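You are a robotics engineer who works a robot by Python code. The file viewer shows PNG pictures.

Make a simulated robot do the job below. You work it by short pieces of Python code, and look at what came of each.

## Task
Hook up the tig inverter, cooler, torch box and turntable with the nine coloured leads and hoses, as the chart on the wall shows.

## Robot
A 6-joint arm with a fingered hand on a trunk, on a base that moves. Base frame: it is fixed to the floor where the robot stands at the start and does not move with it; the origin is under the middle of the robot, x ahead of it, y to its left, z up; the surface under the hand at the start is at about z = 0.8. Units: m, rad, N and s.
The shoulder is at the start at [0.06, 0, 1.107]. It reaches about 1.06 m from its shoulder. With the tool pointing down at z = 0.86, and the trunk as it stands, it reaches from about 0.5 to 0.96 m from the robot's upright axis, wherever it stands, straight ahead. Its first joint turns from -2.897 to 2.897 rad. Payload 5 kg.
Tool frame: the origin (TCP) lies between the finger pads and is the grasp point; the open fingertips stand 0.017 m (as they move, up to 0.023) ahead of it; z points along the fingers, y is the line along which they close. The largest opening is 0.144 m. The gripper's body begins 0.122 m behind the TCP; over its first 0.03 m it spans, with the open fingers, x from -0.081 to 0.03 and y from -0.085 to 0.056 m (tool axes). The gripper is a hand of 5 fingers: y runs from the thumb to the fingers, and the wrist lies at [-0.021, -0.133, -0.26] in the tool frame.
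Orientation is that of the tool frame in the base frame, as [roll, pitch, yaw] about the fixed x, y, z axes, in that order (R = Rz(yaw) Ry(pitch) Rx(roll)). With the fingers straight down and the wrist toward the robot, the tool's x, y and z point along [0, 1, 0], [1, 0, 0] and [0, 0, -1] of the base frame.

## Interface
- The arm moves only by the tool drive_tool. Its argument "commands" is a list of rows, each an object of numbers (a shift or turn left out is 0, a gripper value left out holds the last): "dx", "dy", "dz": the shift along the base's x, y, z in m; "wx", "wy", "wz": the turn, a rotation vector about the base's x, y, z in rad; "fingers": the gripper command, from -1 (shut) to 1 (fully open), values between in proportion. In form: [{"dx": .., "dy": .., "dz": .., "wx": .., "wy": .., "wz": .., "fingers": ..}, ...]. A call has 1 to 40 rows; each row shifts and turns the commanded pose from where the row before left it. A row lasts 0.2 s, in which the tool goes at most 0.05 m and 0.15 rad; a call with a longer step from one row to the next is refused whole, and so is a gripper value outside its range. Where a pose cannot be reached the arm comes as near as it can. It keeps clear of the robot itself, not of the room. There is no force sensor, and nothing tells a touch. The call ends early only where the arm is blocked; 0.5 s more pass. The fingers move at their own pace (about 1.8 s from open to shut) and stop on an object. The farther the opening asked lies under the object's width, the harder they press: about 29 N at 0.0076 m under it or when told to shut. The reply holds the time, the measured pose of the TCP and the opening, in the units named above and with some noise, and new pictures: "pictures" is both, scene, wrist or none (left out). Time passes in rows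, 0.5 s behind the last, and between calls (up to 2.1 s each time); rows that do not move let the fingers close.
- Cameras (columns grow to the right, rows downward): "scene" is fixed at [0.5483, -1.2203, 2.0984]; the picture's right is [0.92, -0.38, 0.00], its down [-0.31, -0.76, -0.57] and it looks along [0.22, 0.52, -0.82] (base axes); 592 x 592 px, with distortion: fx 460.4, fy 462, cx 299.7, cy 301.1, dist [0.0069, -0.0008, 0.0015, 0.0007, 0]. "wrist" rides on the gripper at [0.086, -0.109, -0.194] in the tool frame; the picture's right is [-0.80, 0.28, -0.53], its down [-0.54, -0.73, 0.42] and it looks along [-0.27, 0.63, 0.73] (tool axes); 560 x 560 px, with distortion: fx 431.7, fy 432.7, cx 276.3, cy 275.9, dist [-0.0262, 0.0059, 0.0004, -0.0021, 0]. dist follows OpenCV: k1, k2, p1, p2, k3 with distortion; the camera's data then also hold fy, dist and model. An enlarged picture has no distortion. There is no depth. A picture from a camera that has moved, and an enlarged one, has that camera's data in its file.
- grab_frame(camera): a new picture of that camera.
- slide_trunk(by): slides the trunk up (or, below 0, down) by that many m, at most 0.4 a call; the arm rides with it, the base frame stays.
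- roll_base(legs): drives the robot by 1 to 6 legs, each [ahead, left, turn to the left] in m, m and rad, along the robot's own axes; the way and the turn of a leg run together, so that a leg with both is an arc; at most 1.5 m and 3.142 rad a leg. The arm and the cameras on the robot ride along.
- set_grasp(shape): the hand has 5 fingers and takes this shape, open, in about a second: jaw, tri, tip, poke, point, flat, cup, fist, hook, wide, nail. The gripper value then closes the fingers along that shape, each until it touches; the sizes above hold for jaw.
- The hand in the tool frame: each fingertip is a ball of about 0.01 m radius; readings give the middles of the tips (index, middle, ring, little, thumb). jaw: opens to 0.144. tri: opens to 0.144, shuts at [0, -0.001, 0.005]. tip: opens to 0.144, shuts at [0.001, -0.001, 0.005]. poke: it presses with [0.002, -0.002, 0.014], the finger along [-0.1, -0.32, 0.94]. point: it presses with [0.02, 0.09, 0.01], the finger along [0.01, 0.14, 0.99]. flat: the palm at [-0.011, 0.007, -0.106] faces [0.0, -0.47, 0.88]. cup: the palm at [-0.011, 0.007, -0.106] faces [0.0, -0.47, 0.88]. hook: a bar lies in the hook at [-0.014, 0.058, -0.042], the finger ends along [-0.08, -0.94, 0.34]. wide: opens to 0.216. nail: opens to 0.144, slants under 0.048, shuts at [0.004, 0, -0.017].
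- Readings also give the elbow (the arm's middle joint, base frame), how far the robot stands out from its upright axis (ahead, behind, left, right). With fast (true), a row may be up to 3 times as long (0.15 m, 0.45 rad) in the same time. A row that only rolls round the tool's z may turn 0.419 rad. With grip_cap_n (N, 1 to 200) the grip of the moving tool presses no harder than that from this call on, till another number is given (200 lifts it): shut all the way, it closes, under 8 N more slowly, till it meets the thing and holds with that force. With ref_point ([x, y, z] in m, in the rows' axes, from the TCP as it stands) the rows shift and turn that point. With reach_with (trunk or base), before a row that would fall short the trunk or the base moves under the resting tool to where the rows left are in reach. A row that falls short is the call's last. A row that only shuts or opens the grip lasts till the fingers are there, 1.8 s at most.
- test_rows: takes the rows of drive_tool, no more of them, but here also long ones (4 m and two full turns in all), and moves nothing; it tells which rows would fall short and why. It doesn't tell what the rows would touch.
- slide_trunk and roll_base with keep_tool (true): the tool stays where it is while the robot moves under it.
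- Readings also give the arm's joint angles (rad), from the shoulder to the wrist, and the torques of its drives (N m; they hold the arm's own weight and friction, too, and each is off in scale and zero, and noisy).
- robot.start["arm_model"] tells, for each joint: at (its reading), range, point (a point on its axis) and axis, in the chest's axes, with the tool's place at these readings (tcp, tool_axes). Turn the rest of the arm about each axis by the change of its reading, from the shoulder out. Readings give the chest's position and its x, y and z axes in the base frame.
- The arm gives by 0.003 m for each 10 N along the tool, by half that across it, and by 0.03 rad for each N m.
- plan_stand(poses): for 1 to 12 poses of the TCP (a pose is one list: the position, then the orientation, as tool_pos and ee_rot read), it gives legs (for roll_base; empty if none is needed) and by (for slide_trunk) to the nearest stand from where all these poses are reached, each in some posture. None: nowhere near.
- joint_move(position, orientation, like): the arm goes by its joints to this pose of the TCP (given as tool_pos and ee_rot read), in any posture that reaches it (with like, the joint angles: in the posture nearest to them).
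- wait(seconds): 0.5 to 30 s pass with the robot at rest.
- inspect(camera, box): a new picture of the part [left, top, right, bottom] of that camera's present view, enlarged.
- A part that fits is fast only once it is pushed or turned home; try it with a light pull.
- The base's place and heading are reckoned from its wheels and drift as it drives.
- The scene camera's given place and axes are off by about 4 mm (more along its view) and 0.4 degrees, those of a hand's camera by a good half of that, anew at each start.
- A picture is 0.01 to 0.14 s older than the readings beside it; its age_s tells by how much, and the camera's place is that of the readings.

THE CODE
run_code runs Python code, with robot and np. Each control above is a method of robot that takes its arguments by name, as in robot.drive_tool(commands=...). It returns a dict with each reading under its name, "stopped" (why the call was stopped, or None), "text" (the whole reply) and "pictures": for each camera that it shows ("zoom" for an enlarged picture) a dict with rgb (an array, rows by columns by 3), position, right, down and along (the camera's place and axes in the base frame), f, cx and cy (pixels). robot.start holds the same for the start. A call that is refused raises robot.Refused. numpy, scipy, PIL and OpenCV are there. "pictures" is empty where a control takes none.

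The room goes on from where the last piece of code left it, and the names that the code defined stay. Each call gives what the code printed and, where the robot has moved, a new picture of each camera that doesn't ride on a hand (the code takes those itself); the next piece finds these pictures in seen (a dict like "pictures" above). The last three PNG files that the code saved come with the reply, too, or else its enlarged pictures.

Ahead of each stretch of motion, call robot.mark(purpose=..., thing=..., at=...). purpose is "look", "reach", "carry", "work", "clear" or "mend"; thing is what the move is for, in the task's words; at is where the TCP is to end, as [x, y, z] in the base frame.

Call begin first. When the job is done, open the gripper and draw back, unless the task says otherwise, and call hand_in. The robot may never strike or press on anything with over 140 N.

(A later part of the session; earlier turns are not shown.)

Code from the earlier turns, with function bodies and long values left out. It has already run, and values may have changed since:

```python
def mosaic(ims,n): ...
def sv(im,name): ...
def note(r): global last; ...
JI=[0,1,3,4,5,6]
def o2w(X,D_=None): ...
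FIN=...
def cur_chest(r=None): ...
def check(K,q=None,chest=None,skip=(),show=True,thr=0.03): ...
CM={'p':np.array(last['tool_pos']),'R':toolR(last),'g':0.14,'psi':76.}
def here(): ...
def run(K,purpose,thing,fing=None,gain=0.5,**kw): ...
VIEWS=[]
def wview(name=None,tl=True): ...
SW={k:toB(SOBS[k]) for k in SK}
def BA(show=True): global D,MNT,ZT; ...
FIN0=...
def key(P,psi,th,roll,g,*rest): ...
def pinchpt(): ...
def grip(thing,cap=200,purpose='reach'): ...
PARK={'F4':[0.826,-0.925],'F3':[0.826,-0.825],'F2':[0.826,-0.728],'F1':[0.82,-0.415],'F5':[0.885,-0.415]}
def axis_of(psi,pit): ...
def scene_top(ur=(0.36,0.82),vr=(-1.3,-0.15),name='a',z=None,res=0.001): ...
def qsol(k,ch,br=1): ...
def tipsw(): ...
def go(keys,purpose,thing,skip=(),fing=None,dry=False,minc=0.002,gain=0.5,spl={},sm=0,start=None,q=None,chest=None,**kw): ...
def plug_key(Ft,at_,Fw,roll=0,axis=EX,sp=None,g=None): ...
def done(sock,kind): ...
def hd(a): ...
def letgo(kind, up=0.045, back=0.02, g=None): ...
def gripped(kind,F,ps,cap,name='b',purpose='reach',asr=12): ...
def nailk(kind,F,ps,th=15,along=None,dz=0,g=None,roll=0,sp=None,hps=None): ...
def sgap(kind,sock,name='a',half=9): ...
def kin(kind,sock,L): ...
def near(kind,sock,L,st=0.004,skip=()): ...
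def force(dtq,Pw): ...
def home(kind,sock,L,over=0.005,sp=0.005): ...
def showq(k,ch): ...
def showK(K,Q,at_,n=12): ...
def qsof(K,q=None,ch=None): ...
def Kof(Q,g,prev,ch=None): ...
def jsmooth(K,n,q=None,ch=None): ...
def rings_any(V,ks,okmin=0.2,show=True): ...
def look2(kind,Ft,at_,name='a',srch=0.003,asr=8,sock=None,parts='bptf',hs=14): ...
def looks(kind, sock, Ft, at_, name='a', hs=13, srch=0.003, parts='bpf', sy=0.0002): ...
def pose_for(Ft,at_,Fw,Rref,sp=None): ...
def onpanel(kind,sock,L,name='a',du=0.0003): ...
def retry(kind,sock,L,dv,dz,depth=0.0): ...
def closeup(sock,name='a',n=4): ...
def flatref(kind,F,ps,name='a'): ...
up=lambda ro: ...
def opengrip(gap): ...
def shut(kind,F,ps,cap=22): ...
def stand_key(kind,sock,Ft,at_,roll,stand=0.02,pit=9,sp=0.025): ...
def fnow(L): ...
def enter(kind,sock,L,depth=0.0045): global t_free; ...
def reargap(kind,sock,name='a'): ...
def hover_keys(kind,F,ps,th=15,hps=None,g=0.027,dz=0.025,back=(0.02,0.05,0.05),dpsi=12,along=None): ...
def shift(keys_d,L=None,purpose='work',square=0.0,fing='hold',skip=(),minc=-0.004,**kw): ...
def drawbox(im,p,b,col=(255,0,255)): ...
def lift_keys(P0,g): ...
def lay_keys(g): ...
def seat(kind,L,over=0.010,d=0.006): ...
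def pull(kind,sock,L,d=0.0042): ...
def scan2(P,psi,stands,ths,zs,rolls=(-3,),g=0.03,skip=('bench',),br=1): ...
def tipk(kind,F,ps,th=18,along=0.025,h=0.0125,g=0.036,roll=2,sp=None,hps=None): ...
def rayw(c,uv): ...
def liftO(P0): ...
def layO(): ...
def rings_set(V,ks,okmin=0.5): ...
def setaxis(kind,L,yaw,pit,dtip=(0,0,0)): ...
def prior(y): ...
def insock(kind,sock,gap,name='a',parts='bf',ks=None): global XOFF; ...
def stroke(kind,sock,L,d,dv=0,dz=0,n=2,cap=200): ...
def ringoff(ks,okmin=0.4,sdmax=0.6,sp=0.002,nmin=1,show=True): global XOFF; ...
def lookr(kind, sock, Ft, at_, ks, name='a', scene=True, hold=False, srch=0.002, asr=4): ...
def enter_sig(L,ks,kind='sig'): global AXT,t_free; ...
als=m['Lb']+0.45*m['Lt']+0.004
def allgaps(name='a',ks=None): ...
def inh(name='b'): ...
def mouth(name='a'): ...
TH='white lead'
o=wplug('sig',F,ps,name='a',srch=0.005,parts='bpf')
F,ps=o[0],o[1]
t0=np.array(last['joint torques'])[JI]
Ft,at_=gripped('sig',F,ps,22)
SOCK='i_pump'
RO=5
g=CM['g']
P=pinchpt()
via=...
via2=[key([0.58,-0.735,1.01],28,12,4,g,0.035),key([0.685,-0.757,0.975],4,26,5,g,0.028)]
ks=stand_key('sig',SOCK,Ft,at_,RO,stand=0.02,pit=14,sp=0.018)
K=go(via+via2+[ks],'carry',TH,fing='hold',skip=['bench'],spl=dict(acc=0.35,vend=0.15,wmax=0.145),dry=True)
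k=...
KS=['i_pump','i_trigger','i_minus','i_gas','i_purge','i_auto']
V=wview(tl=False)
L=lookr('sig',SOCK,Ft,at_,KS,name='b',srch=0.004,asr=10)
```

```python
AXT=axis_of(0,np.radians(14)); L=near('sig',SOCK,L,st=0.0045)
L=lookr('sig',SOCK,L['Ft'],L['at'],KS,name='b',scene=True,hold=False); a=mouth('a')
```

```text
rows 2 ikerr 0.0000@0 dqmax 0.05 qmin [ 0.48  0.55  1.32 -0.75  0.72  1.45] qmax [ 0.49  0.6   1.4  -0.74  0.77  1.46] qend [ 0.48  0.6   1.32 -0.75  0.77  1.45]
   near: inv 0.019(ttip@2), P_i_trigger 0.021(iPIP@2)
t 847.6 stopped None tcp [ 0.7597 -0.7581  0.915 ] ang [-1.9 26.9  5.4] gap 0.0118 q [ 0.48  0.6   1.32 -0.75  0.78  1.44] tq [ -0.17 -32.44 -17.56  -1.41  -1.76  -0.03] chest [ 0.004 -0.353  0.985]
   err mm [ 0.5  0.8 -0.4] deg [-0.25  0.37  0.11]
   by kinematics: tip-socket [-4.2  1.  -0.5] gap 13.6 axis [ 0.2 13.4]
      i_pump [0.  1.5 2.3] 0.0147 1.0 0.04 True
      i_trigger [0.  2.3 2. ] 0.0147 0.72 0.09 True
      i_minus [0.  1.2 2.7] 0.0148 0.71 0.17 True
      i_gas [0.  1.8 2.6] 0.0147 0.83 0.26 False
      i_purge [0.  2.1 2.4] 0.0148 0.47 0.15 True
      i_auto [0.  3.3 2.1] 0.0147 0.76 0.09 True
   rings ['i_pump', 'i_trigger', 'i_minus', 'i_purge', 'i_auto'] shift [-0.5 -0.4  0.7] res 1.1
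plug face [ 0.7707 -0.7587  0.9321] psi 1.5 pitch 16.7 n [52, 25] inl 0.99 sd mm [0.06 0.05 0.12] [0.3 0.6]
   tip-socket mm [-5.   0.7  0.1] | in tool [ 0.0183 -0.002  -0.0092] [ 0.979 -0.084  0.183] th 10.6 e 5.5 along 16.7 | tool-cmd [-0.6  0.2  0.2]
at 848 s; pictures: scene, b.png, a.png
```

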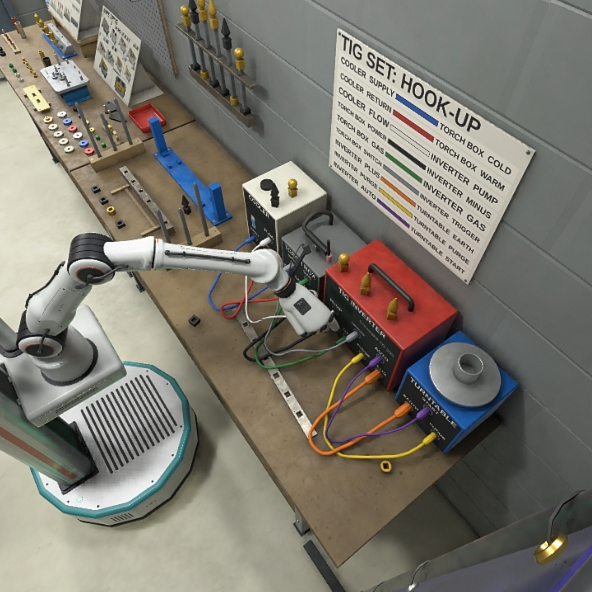

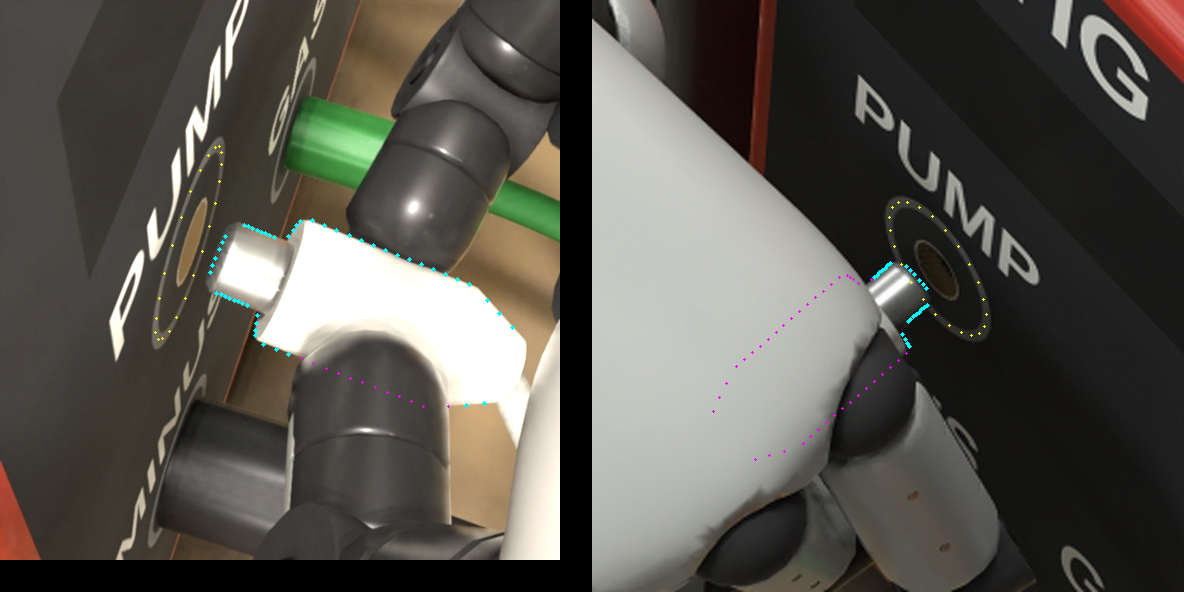

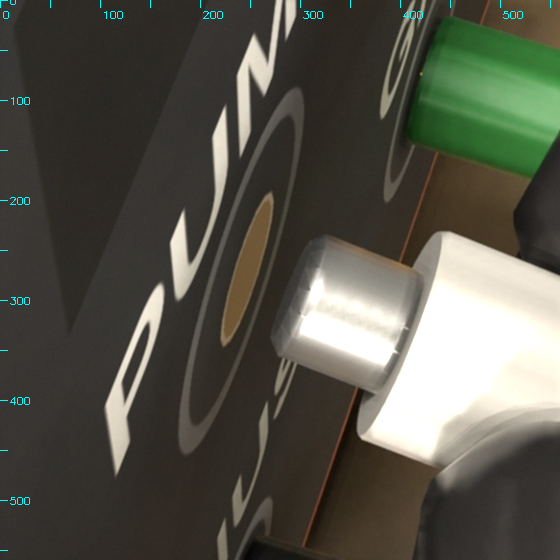

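```python
t_free=np.array(last['joint torques'])[JI]; e=SW[SOCK]-L['tip']; AXT=axis_of(np.radians(0.5),np.radians(10))
shift([([0.002,e[1]+0.0002,e[2]+0.0009],0.005),([e[0]+0.003,e[1]+0.0002,e[2]+0.0006],0.004)],L,square=1.0); f=fnow(L); print('   force',f); L=kin('sig',SOCK,L); a=mouth('a'); im=sgap('sig',SOCK,'b')
```

```text
rows 10 ikerr 0.0000@0 dqmax 0.03 qmin [ 0.45  0.6   1.14 -0.8   0.77  1.3 ] qmax [ 0.48  0.69  1.32 -0.75  1.01  1.45] qend [ 0.45  0.69  1.14 -0.8   1.01  1.3 ]
   near: inv 0.011(ttip@10), P_i_trigger 0.021(iPIP@0), tbox 0.024(tIP@10)
t 849.9 stopped None tcp [ 0.7623 -0.7592  0.9194] ang [-3.8 20.3  5.4] gap 0.0117 q [ 0.45  0.69  1.13 -0.8   1.02  1.3 ] tq [ -1.36 -34.12 -18.04  -1.41  -2.15   0.06] chest [ 0.004 -0.353  0.985]
   err mm [-2.8 -0.3  0.9] deg [-0.12  0.29 -0.19]
   force [-1.2 -0.6 -1.4]
   by kinematics: tip-socket [ 0.7 -1.   1.9] gap 8.8 axis [ 0.2 10.1]
   scene gap i_pump 12.4 mm
at 850 s; pictures: scene, a.png, b.png
```

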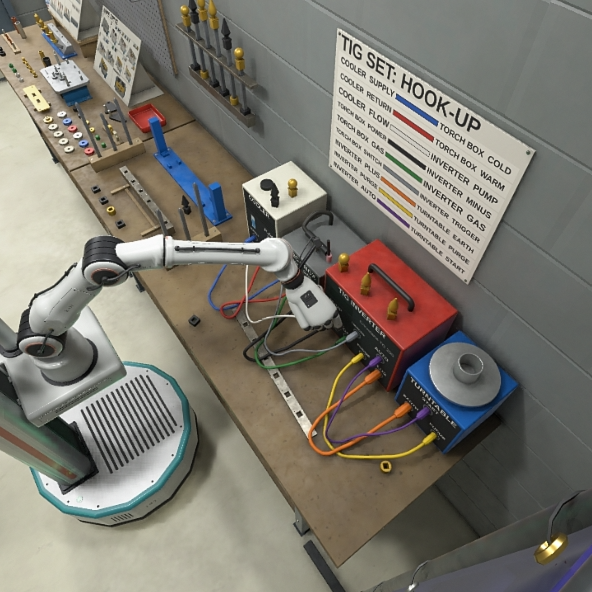

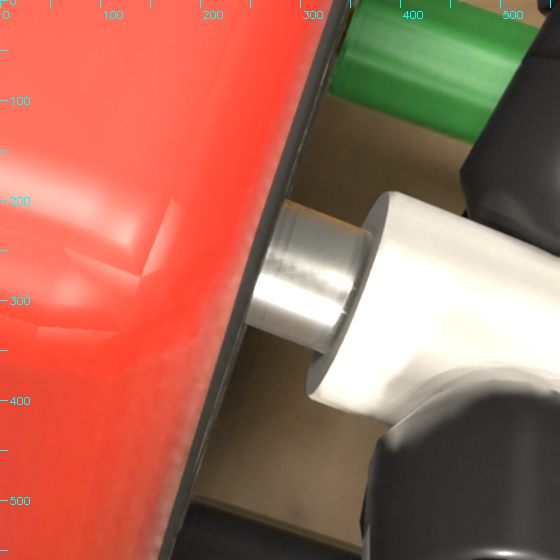

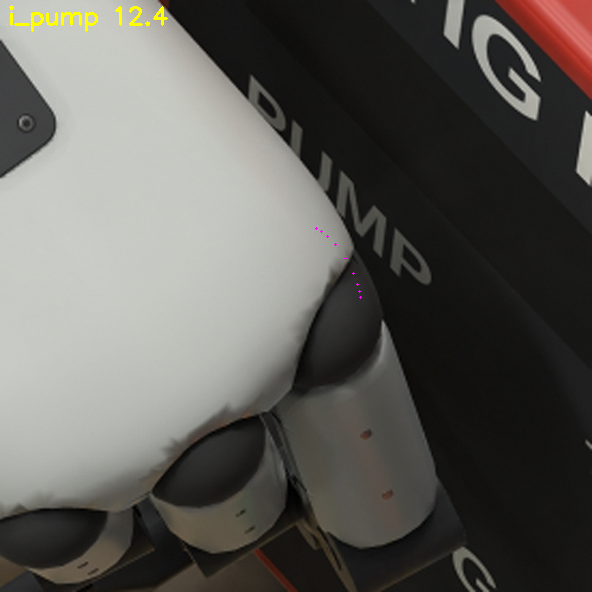

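```python
AXT=axis_of(np.radians(-1),np.radians(3.5))
shift([([0.0035,0.0003,-0.0006],0.005)],L,square=1.0); f=fnow(L); print('   force',f); L=kin('sig',SOCK,L)
assert L['tip'][0]-SW[SOCK][0]>0.003
L=stroke('sig',SOCK,L,SW[SOCK][0]-L['F'][0]+0.0075,0.0014,0.0,cap=200); reargap('sig',SOCK,'a')
```

```text
rows 9 ikerr 0.0000@0 dqmax 0.03 qmin [ 0.43  0.69  0.93 -0.87  1.01  1.15] qmax [ 0.45  0.8   1.13 -0.8   1.26  1.3 ] qend [ 0.43  0.8   0.93 -0.87  1.26  1.15]
   near: inv 0.006(tIP@9), tbox 0.020(tIP@9), tcap 0.022(cam@9), P_i_trigger 0.022(iPIP@0)
t 852.0 stopped None tcp [ 0.7646 -0.7593  0.9206] ang [-5.4 13.9  5.2] gap 0.0117 q [ 0.43  0.79  0.93 -0.87  1.26  1.15] tq [ -3.46 -34.08 -18.58  -0.89  -2.54   0.15] chest [ 0.004 -0.353  0.985]
   err mm [-2.3 -1.1 -0.1] deg [-0.02 -0.   -0.13]
   force [-4.4 -1.6 -1.2]
   by kinematics: tip-socket [ 4.4 -1.2  0.3] gap 5.3 axis [-1.   3.7]
rows 0 ikerr 0.0000@0 dqmax 0.00 qmin [ 0.42  0.85  0.84 -0.88  1.31  1.13] qmax [ 0.42  0.85  0.84 -0.88  1.31  1.13] qend [ 0.42  0.85  0.84 -0.88  1.31  1.13]
   near: inv -0.007(tIP@0)
t 852.7 stopped None tcp [ 0.7719 -0.7588  0.9206] ang [-5.7 13.8  5.2] gap 0.0118 q [ 0.42  0.83  0.86 -0.88  1.3   1.13] tq [ -8.16 -34.52 -20.42  -0.11  -4.22   0.48] chest [ 0.004 -0.352  0.984]
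   err mm [-7.8 -2.1 -0.1] deg [ 0.05  0.11 -0.4 ]
   tips world [array([ 0.7707, -0.7754,  0.9357]), array([ 0.7687, -0.7435,  0.9406])] [0.0044, 0.0152, -0.016] [-0.0001, -0.0166, -0.0191]
   force [-14.6  -1.7  -0.9]
   by kinematics: tip-socket [11.9 -1.   1.3] gap -2.3 axis [-1.3  3.7]
at 853 s; pictures: scene, a.png
```

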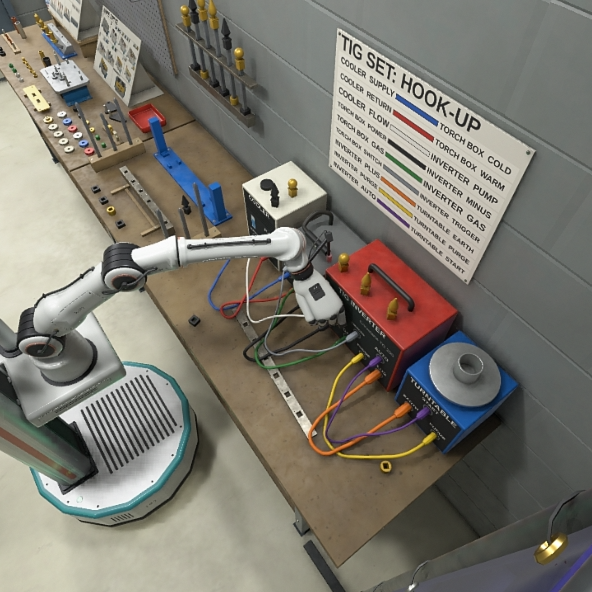

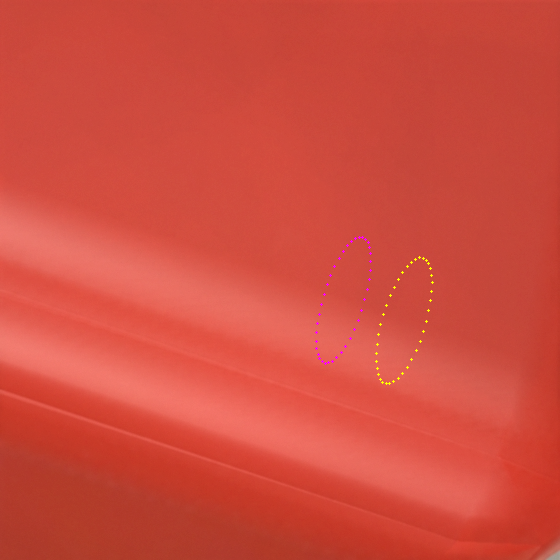

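```python
S=SW[SOCK]; k=np.array(here()); ka=k.copy(); ka[:3]=o2w(last['tool_pos'])+[-0.0035,0.001,-0.0002]; ka[6]=0.028; kb=ka.copy(); kb[0]-=0.002; kb[3]+=2
run(np.array([k,ka,ka,kb]),'work',TH,gain=0.0)
tg=S+[-0.001-als,0,0.0003]
go([key(tg+[0.012,0,0.003],-1,23,4,0.028,0.012),key(tg,0,32,4,0.026,0.007)],'work',TH,gain=0.3,spl=dict(acc=0.3,vend=0.1),minc=-0.006); tipsw()
im=sgap('sig',SOCK,'b',half=9); L=insock('sig',SOCK,0.001,ks=KS,parts='bf')
```

```text
t 853.8 stopped None tcp [ 0.7657 -0.7586  0.9193] ang [-3.5 14.   5.2] gap 0.0267 q [ 0.43  0.78  0.95 -0.85  1.23  1.13] tq [ -0.12 -34.34 -17.92  -1.8   -1.41   0.02] chest [ 0.006 -0.353  0.985]
   err mm [-0.6 -0.8 -1.1] deg [ 0.03 -0.06 -0.23]
rows 13 ikerr 0.0000@0 dqmax 0.07 qmin [ 0.43  0.53  0.96 -0.85  0.59  1.13] qmax [ 0.49  0.78  1.46 -0.78  1.22  1.59] qend [ 0.49  0.53  1.46 -0.78  0.59  1.59]
   near: inv 0.007(ttip@0), tbox 0.018(tIP@0), P_i_trigger 0.023(iPIP@0), tcap 0.024(cam@0)
t 856.8 stopped None tcp [ 0.7536 -0.7593  0.9174] ang [-0.3 31.8  4.1] gap 0.0285 q [ 0.49  0.54  1.45 -0.78  0.6   1.59] tq [ -0.01 -30.56 -17.72  -1.14  -1.6   -0.11] chest [ 0.006 -0.353  0.985]
   err mm [-0.1 -1.3 -1.2] deg [ 0.08  0.22 -0.28]
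   tips world [array([ 0.7471, -0.7855,  0.9309]), array([ 0.7469, -0.7355,  0.9351])] [0.0026, 0.0252, -0.0164] [0.0026, -0.0249, -0.0172]
   scene gap i_pump 1.0 mm
      i_pump [ 0.  -1.2 -0. ] 0.0148 0.72 0.03 True
      i_trigger [ 0.  -1.4 -0.3] 0.0149 0.71 0.07 True
      i_minus [ 0.  -1.   0.2] 0.0149 0.71 0.15 True
      i_gas [ 0.  -1.   0.1] 0.0148 0.6 0.15 True
      i_purge [ 0.  -1.1 -0.1] 0.0148 0.57 0.15 True
      i_auto [ 0.  -1.8 -0.7] 0.0149 0.74 0.06 True
   rings ['i_pump', 'i_trigger', 'i_minus', 'i_gas', 'i_purge', 'i_auto'] shift [-0.5  0.7  0.6] res 0.5
plug face [ 0.7847 -0.7591  0.9345] psi -2.3 pitch 1.9 n [42, 35] inl 1.00 sd mm [0.06 0.07 0.14] [0.2 0.5]
   face-socket [-0.3 -0.  -0.3] axis off pinch [-0.4 -1.8  0.9] along 38.3 pinch-socket [-38.7  -0.4  -0.6]
at 857 s; pictures: scene, b.png, a.png
```

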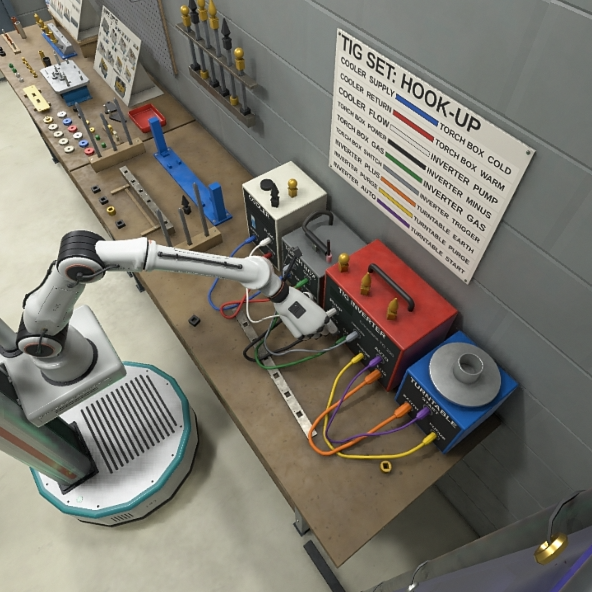

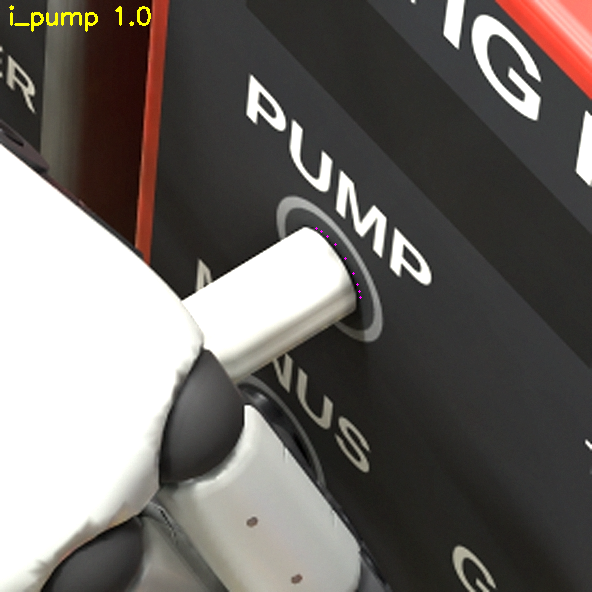

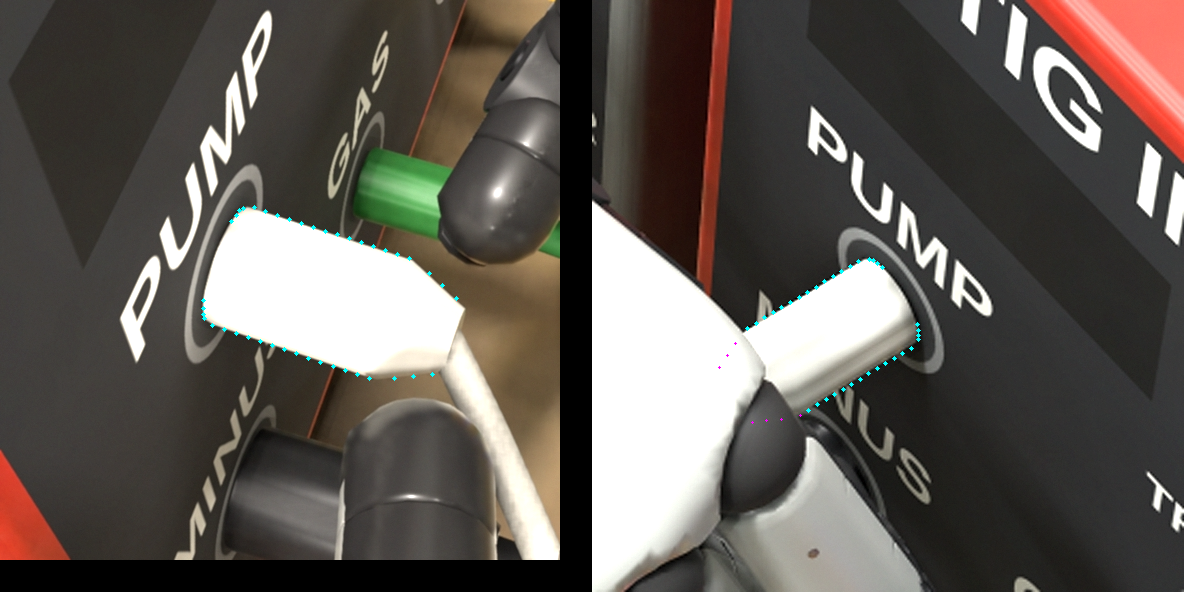

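```python
done(SOCK,'sig')
L2=insock('sig','i_trigger',0.001,ks=KS,parts='bf',name='a')
allgaps('b',['c_flow','t_switch','i_pump','i_trigger','i_auto','u_start'])
```

```text
i_pump [0. 0. 0.] 0.0148 0.72 0.02 True
      i_trigger [ 0. -0. -0.] 0.0148 0.71 0.08 True
      i_minus [ 0.  -0.  -0.1] 0.015 0.72 0.24 True
      i_gas [0.  0.  0.1] 0.0148 0.6 0.16 True
      i_purge [ 0.  -0.1 -0.1] 0.0148 0.56 0.13 True
      i_auto [ 0.  -0.  -0.1] 0.0148 0.74 0.06 True
   rings ['i_pump', 'i_trigger', 'i_minus', 'i_gas', 'i_purge', 'i_auto'] shift [-0.5  0.7  0.6] res 0.3
plug face [ 0.7844 -0.8589  0.9345] psi -1.8 pitch 3.4 n [42, 42] inl 0.99 sd mm [0.05 0.07 0.09] [0.2 0.3]
   face-socket [-0.6  0.2 -0.3] axis off pinch [ 0.5 98.1 -5.3] along 41.2 pinch-socket [-38.7  99.7  -0.6]
   scene gap c_flow 0.4 mm
   scene gap t_switch -1.5 mm
   scene gap i_pump 1.0 mm
   scene gap i_trigger 1.4 mm
   scene gap i_auto 0.3 mm
   scene gap u_start 0.0 mm
at 857 s; pictures: a.png, b.png
```

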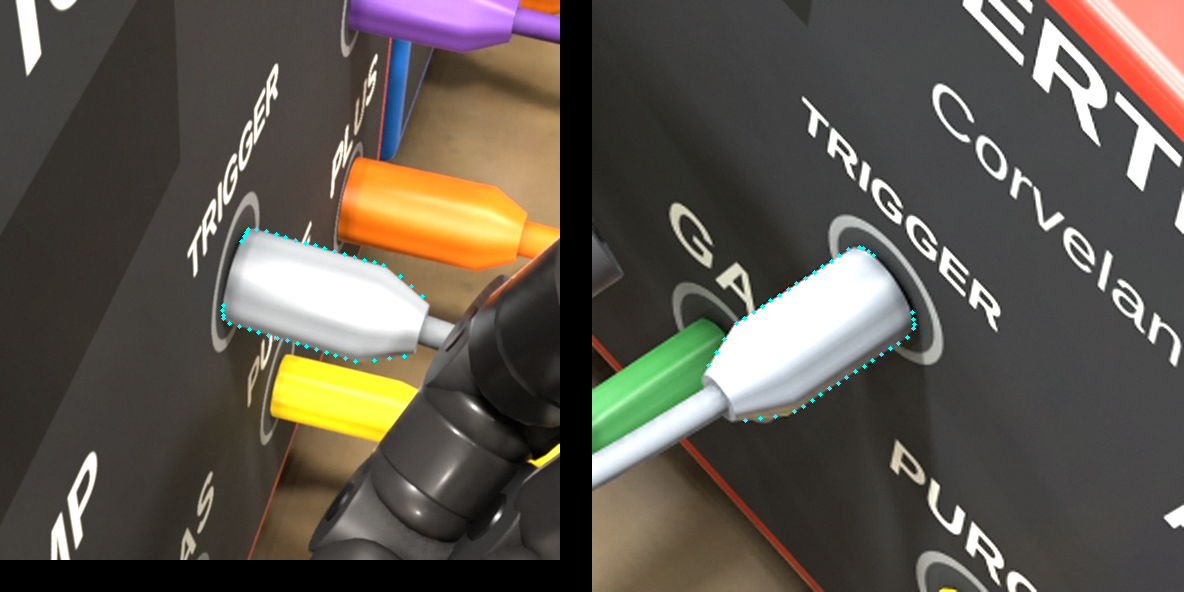

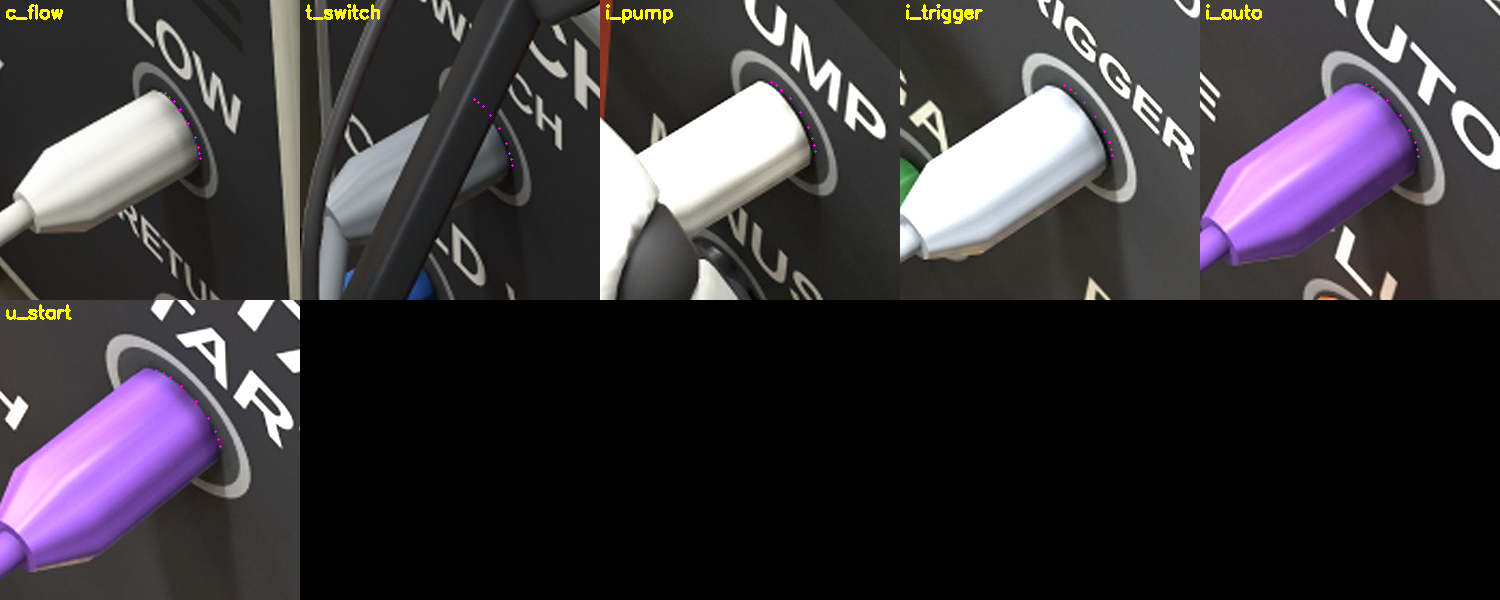

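```python
t_free=np.array(last['joint torques'])[JI]
shift([([0.002,0.001,0.0005],0.004)],fing=None,skip=['P_i_pump']); grip(TH,cap=20,purpose='work'); tipsw(); CM['g']=0.012
ims=[sgap('sig',SOCK,None,half=8)]
L=stroke('sig',SOCK,L,0.011,0.001,0.0005,cap=22); ims.append(sgap('sig',SOCK,None,half=8))
k=np.array(here()); ka=k.copy(); ka[:3]=o2w(last['tool_pos'])+[-0.002,0.001,0]; kb=ka.copy(); kb[6]=0.026
run(np.array([k,ka,kb,kb,kb]),'clear',TH,gain=0.3); ims.append(sgap('sig',SOCK,None,half=8)); sv(mosaic(ims,3),'b')
L=insock('sig',SOCK,0.0003,ks=KS,parts='bf')
```

```text
rows 1 ikerr 0.0000@0 dqmax 0.01 qmin [ 0.49  0.53  1.45 -0.78  0.59  1.59] qmax [ 0.49  0.54  1.46 -0.78  0.6   1.59] qend [ 0.49  0.54  1.45 -0.78  0.6   1.59]
   near: inv 0.025(ttip@1), P_i_trigger 0.025(iPIP@0)
t 857.2 stopped None tcp [ 0.7551 -0.7572  0.9188] ang [-0.3 31.7  4. ] gap 0.0285 q [ 0.49  0.54  1.44 -0.78  0.61  1.58] tq [ -0.07 -30.54 -17.82  -1.23  -1.63  -0.11] chest [ 0.006 -0.353  0.985]
   err mm [-0.7  0.1  0. ] deg [ 0.01  0.27 -0.23]
t 858.9 stopped None tcp [ 0.7558 -0.7592  0.9179] ang [-0.5 31.6  4. ] gap 0.0066 q [ 0.49  0.54  1.44 -0.78  0.61  1.59] tq [ -1.9  -31.46 -18.74  -1.02  -2.03  -0.06] chest [ 0.006 -0.353  0.985]
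   tips [0.0055, 0.0123, -0.0168] [0.0029, -0.0161, -0.018]
   tips world [array([ 0.7516, -0.7726,  0.9342]), array([ 0.749 , -0.7442,  0.9358])] [0.0055, 0.0123, -0.0168] [0.0029, -0.0161, -0.018]
   scene gap i_pump 0.7 mm
rows 0 ikerr 0.0000@0 dqmax 0.00 qmin [ 0.48  0.56  1.41 -0.78  0.62  1.58] qmax [ 0.48  0.56  1.41 -0.78  0.62  1.58] qend [ 0.48  0.56  1.41 -0.78  0.62  1.58]
   near: P_i_pump -0.006(itip@0)
t 859.7 stopped None tcp [ 0.7568 -0.7603  0.9182] ang [-0.6 31.8  4.2] gap 0.0064 q [ 0.48  0.56  1.42 -0.78  0.62  1.59] tq [-10.17 -33.38 -24.99  -0.18  -6.2    0.45] chest [ 0.002 -0.352  0.984]
   err mm [-10.   -4.   -1.1] deg [ 0.15  0.09 -0.54]
   tips world [array([ 0.7524, -0.7738,  0.9344]), array([ 0.7481, -0.7464,  0.935 ])] [0.0055, 0.0123, -0.0168] [0.0008, -0.015, -0.0181]
   force [-23.   -1.6  -1.9]
   by kinematics: tip-socket [12.7 -1.4  1.4] gap -3.0 axis [-2.6  2. ]
   scene gap i_pump 0.2 mm
t 861.2 stopped None tcp [ 0.7563 -0.7603  0.918 ] ang [-0.  31.8  3.9] gap 0.0279 q [ 0.49  0.54  1.44 -0.78  0.6   1.59] tq [ -0.12 -30.42 -17.74  -1.16  -1.71  -0.13] chest [ 0.005 -0.353  0.985]
   err mm [ 1.5 -1.  -0.2] deg [-0.09  0.16  0.06]
   scene gap i_pump 0.2 mm
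      i_pump [0.  0.5 1.7] 0.0148 0.71 0.05 True
      i_trigger [0.  1.2 2.3] 0.0148 0.72 0.1 True
      i_minus [0.  0.3 1.3] 0.015 0.72 0.25 True
      i_gas [0.  0.6 2.1] 0.0148 0.57 0.2 True
      i_purge [0.  1.1 2.5] 0.0149 0.53 0.15 True
      i_auto [0.  2.5 2.9] 0.0147 0.74 0.1 True
   rings ['i_pump', 'i_trigger', 'i_minus', 'i_gas', 'i_purge', 'i_auto'] shift [-0.6  0.5 -0.7] res 0.7
plug face [ 0.785  -0.7594  0.9346] psi -0.3 pitch -0.5 n [42, 34] inl 1.00 sd mm [0.06 0.07 0.14] [0.2 0.5]
   face-socket [ 0.  -0.3 -0.2] axis off pinch [ 0.3 -1.  -0.4] along 37.0 pinch-socket [-37.   -1.   -0.4]
at 861 s; pictures: scene, b.png, a.png
```

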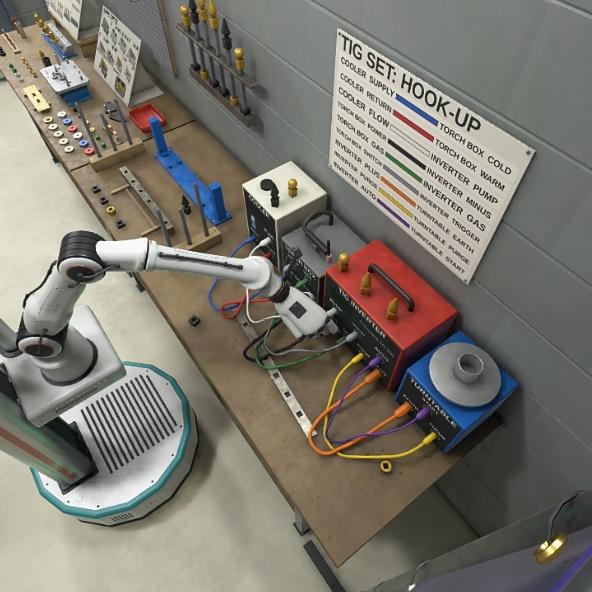

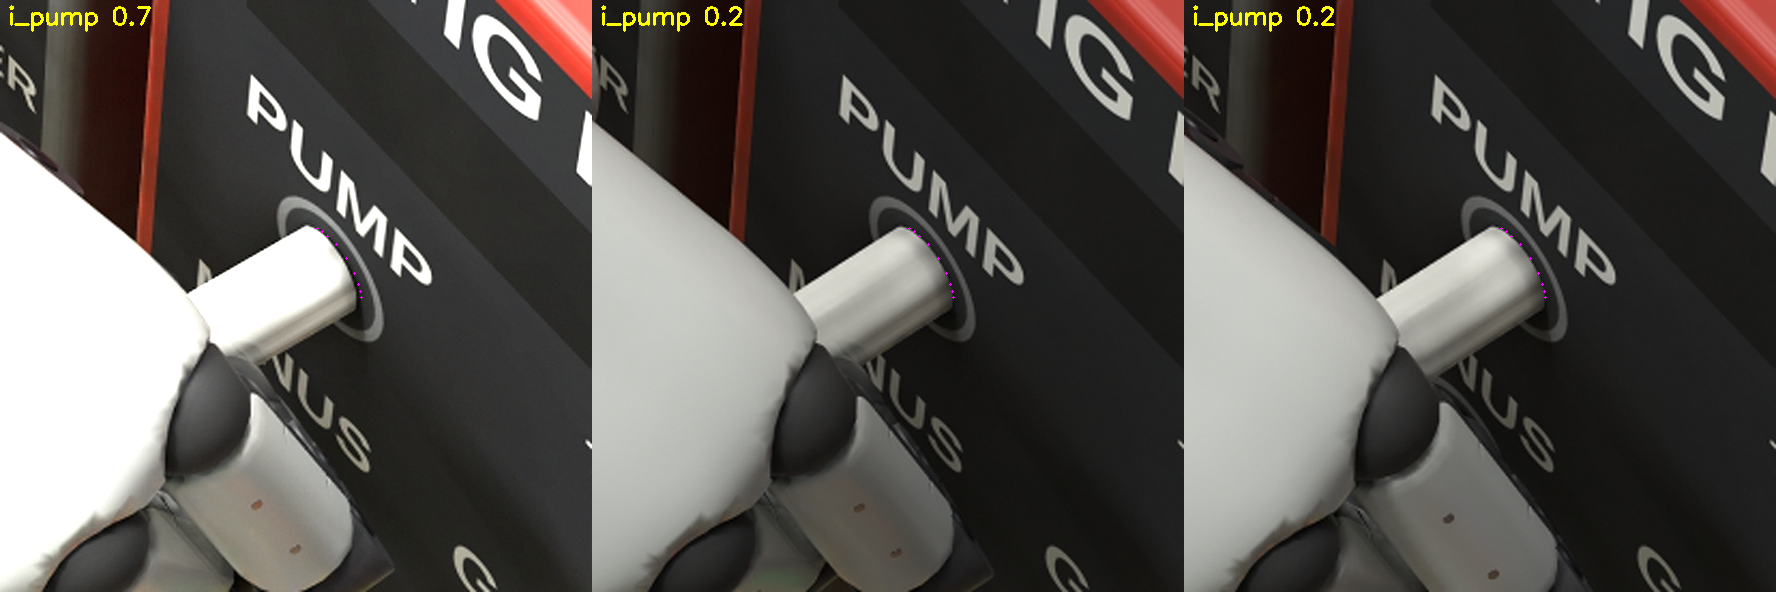

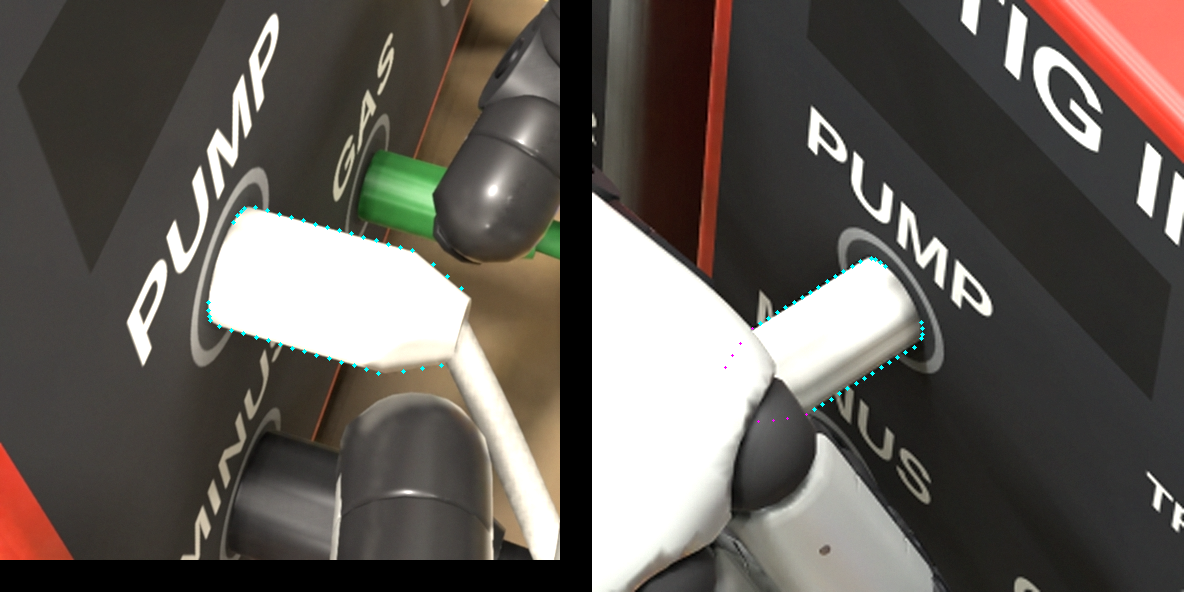

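```python
g=0.026; SOCK='i_trigger'; S=SW[SOCK]; tg=S+[-0.0368,0.0010,-0.0006]; TH='grey lead'
k,k2=letgo('sig',0.032,0.004,g)
go([list(k2)+[0.025],key(tg+[-0.012,0.05,0.05],0,32,4,g),key(tg+[-0.003,0.001,0.028],0,32,4,g,0.018),key(tg,0,32,4,g,0.007)],'reach',TH,skip=['P_i_pump','P_i_trigger'],spl=dict(acc=0.35,vend=0.12),gain=0.3); tipsw()
L=insock('sig',SOCK,0.0006,ks=KS,parts='bf')
```

```text
rows 11 ikerr 0.0000@3 dqmax 0.10 qmin [ 0.49  0.52  1.19 -0.78  0.6   1.24] qmax [ 0.62  0.69  1.45 -0.56  0.67  1.59] qend [ 0.62  0.69  1.2  -0.57  0.62  1.28]
   near: inv 0.025(ttip@0), P_i_auto 0.025(iPIP@11)
t 863.8 stopped None tcp [ 0.7537 -0.8564  0.9175] ang [-0.  31.9  3.9] gap 0.0278 q [ 0.62  0.7   1.2  -0.57  0.62  1.28] tq [  0.6  -34.53 -17.99  -0.96  -2.17  -0.05] chest [ 0.005 -0.354  0.985]
   err mm [-1.2  0.6 -0.2] deg [-0.08  0.12 -0.03]
   tips world [array([ 0.7481, -0.8805,  0.9312]), array([ 0.7466, -0.8327,  0.936 ])] [0.0033, 0.0231, -0.016] [0.0028, -0.0249, -0.0181]
      i_trigger [ 0.  -0.5 -3.4] 0.015 0.71 0.03 True
      i_gas [ 0.   0.2 -3.8] 0.015 0.82 0.12 True
      i_purge [ 0.  -0.9 -4.2] 0.0148 0.21 0.02 False
      i_auto [ 0.  -1.9 -3.7] 0.015 0.72 0.07 True
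   rings ['i_trigger', 'i_gas', 'i_auto'] shift [ 0.2 -0.3  0.2] res 0.2
plug face [ 0.7845 -0.8589  0.9343] psi -1.9 pitch 3.4 n [42, 33] inl 1.00 sd mm [0.05 0.06 0.13] [0.2 0.5]
   face-socket [-0.5  0.3 -0.5] axis off pinch [-0.9 -0.   1.6] along 37.0 pinch-socket [-37.6   1.3  -0.8]
at 864 s; pictures: scene, a.png
```

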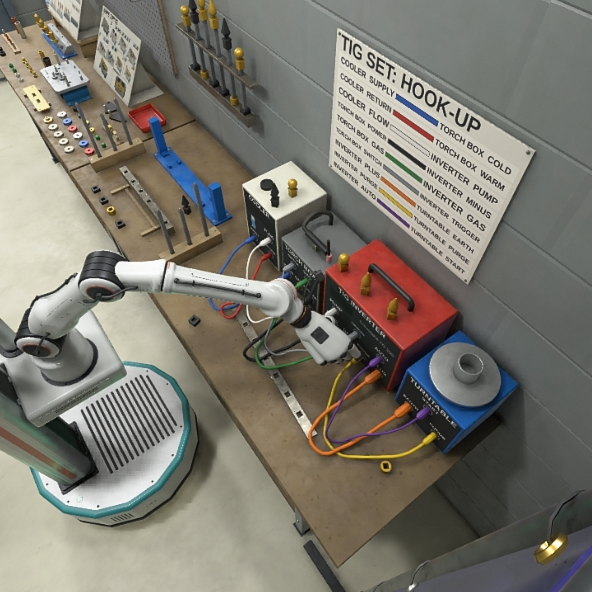

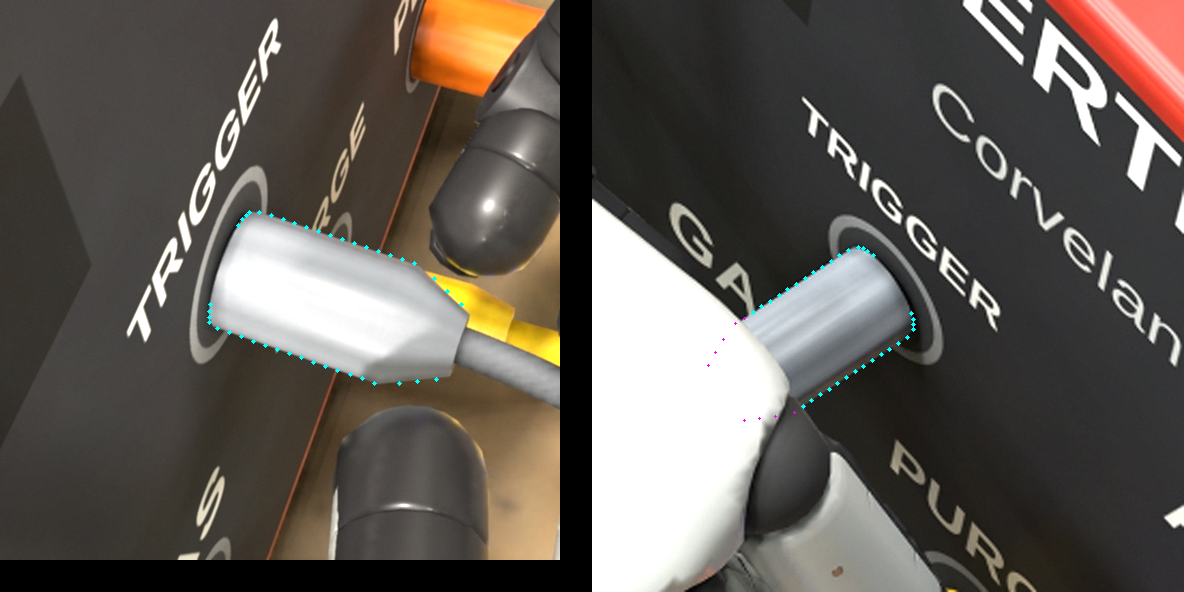

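```python
t_free=np.array(last['joint torques'])[JI]
grip(TH,cap=20,purpose='work'); tipsw(); CM['g']=0.012
L=stroke('sig',SOCK,L,0.012,0.0015,0.0015,cap=22); ims=[sgap('sig',SOCK,None,half=8)]
k=np.array(here()); ka=k.copy(); ka[:3]=o2w(last['tool_pos'])+[-0.002,0.001,0]; kb=ka.copy(); kb[6]=0.026
run(np.array([k,ka,kb,kb,kb]),'clear',TH,gain=0.3); ims.append(sgap('sig',SOCK,None,half=8)); sv(mosaic(ims,2),'b')
L=insock('sig',SOCK,0.0003,ks=KS,parts='bf')
print(FIN0); print(FIN); print(PARK)
```

```text
t 865.3 stopped None tcp [ 0.7538 -0.8583  0.9178] ang [-0.2 31.9  3.8] gap 0.0089 q [ 0.62  0.7   1.2  -0.57  0.62  1.28] tq [ -0.56 -34.56 -18.6   -0.61  -2.29  -0.11] chest [ 0.005 -0.354  0.985]
   tips [0.0049, 0.0131, -0.0157] [0.0035, -0.0165, -0.0184]
   tips world [array([ 0.7496, -0.8725,  0.9328]), array([ 0.7471, -0.843 ,  0.9363])] [0.0049, 0.0131, -0.0157] [0.0035, -0.0165, -0.0184]
rows 0 ikerr 0.0000@0 dqmax 0.00 qmin [ 0.61  0.72  1.15 -0.58  0.65  1.28] qmax [ 0.61  0.72  1.15 -0.58  0.65  1.28] qend [ 0.61  0.72  1.15 -0.58  0.65  1.28]
   near: P_i_trigger -0.007(itip@0)
t 866.2 stopped None tcp [ 0.7557 -0.8593  0.9193] ang [-0.8 31.9  4.2] gap 0.0079 q [ 0.62  0.71  1.17 -0.58  0.64  1.28] tq [-13.41 -36.51 -24.02   1.05  -5.96   0.46] chest [ 0.002 -0.354  0.985]
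   err mm [-10.9  -4.    0.1] deg [ 0.24  0.07 -0.81]
   tips world [array([ 0.751 , -0.8738,  0.9354]), array([ 0.7485, -0.845 ,  0.9369])] [0.0052, 0.0133, -0.0169] [0.0024, -0.0155, -0.0179]
   force [-23.7  -2.8  -1.3]
   by kinematics: tip-socket [10.6 -3.6  1.8] gap -1.0 axis [-2.6  3.4]
   scene gap i_trigger 0.3 mm
t 868.1 stopped None tcp [ 0.7528 -0.8574  0.9191] ang [-0.1 31.9  3.9] gap 0.0276 q [ 0.62  0.7   1.2  -0.57  0.62  1.27] tq [ -0.36 -33.87 -18.3   -0.93  -2.1   -0.1 ] chest [ 0.004 -0.354  0.983]
   err mm [-0.9  1.  -0.2] deg [-0.1   0.08 -0.05]
   scene gap i_trigger 0.2 mm
      i_trigger [ 0.  -0.1  0.1] 0.0148 0.72 0.02 True
      i_gas [ 0.  -0.2 -0. ] 0.0148 0.82 0.11 True
      i_purge [ 0.  -2.6  9.6] 0.0154 0.1 0.44 False
      i_auto [0.  0.2 0.1] 0.0148 0.72 0.08 True
   rings ['i_trigger', 'i_gas', 'i_auto'] shift [ 0.  -0.1  0.5] res 0.1
plug face [ 0.785  -0.8591  0.9346] psi -0.1 pitch 0.1 n [42, 35] inl 1.00 sd mm [0.06 0.06 0.13] [0.2 0.5]
   face-socket [-0.   0.1 -0.2] axis off pinch [-0.6 -0.1  1. ] along 39.0 pinch-socket [-39.  -0.   1.]
{'F4': ([0.7, -0.6903], 50), 'F3': ([0.7328, -0.5613], 37), 'F2': ([0.7327, -0.4677], 68), 'F1': ([0.7215, -0.3413], 39), 'F5': ([0.6226, -0.342], 0)}
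{'F1': [0.82, -0.41, 1.0705, 0.09], 'F2': [0.826, -0.728, 1.0705, 0.063], 'F3': [0.826, -0.825, 1.0705, 0.084], 'F4': [0.826, -0.925, 1.0705, 0.084], 'F5': [0.89, -0.405, 1.0705, 0.063], 'F6': [0.662, 0.005, 0.8, 0.088]}
{'F4': [0.826, -0.925], 'F3': [0.826, -0.825], 'F2': [0.826, -0.728], 'F1': [0.82, -0.41], 'F5': [0.89, -0.405]}
at 868 s; pictures: scene, b.png, a.png
```

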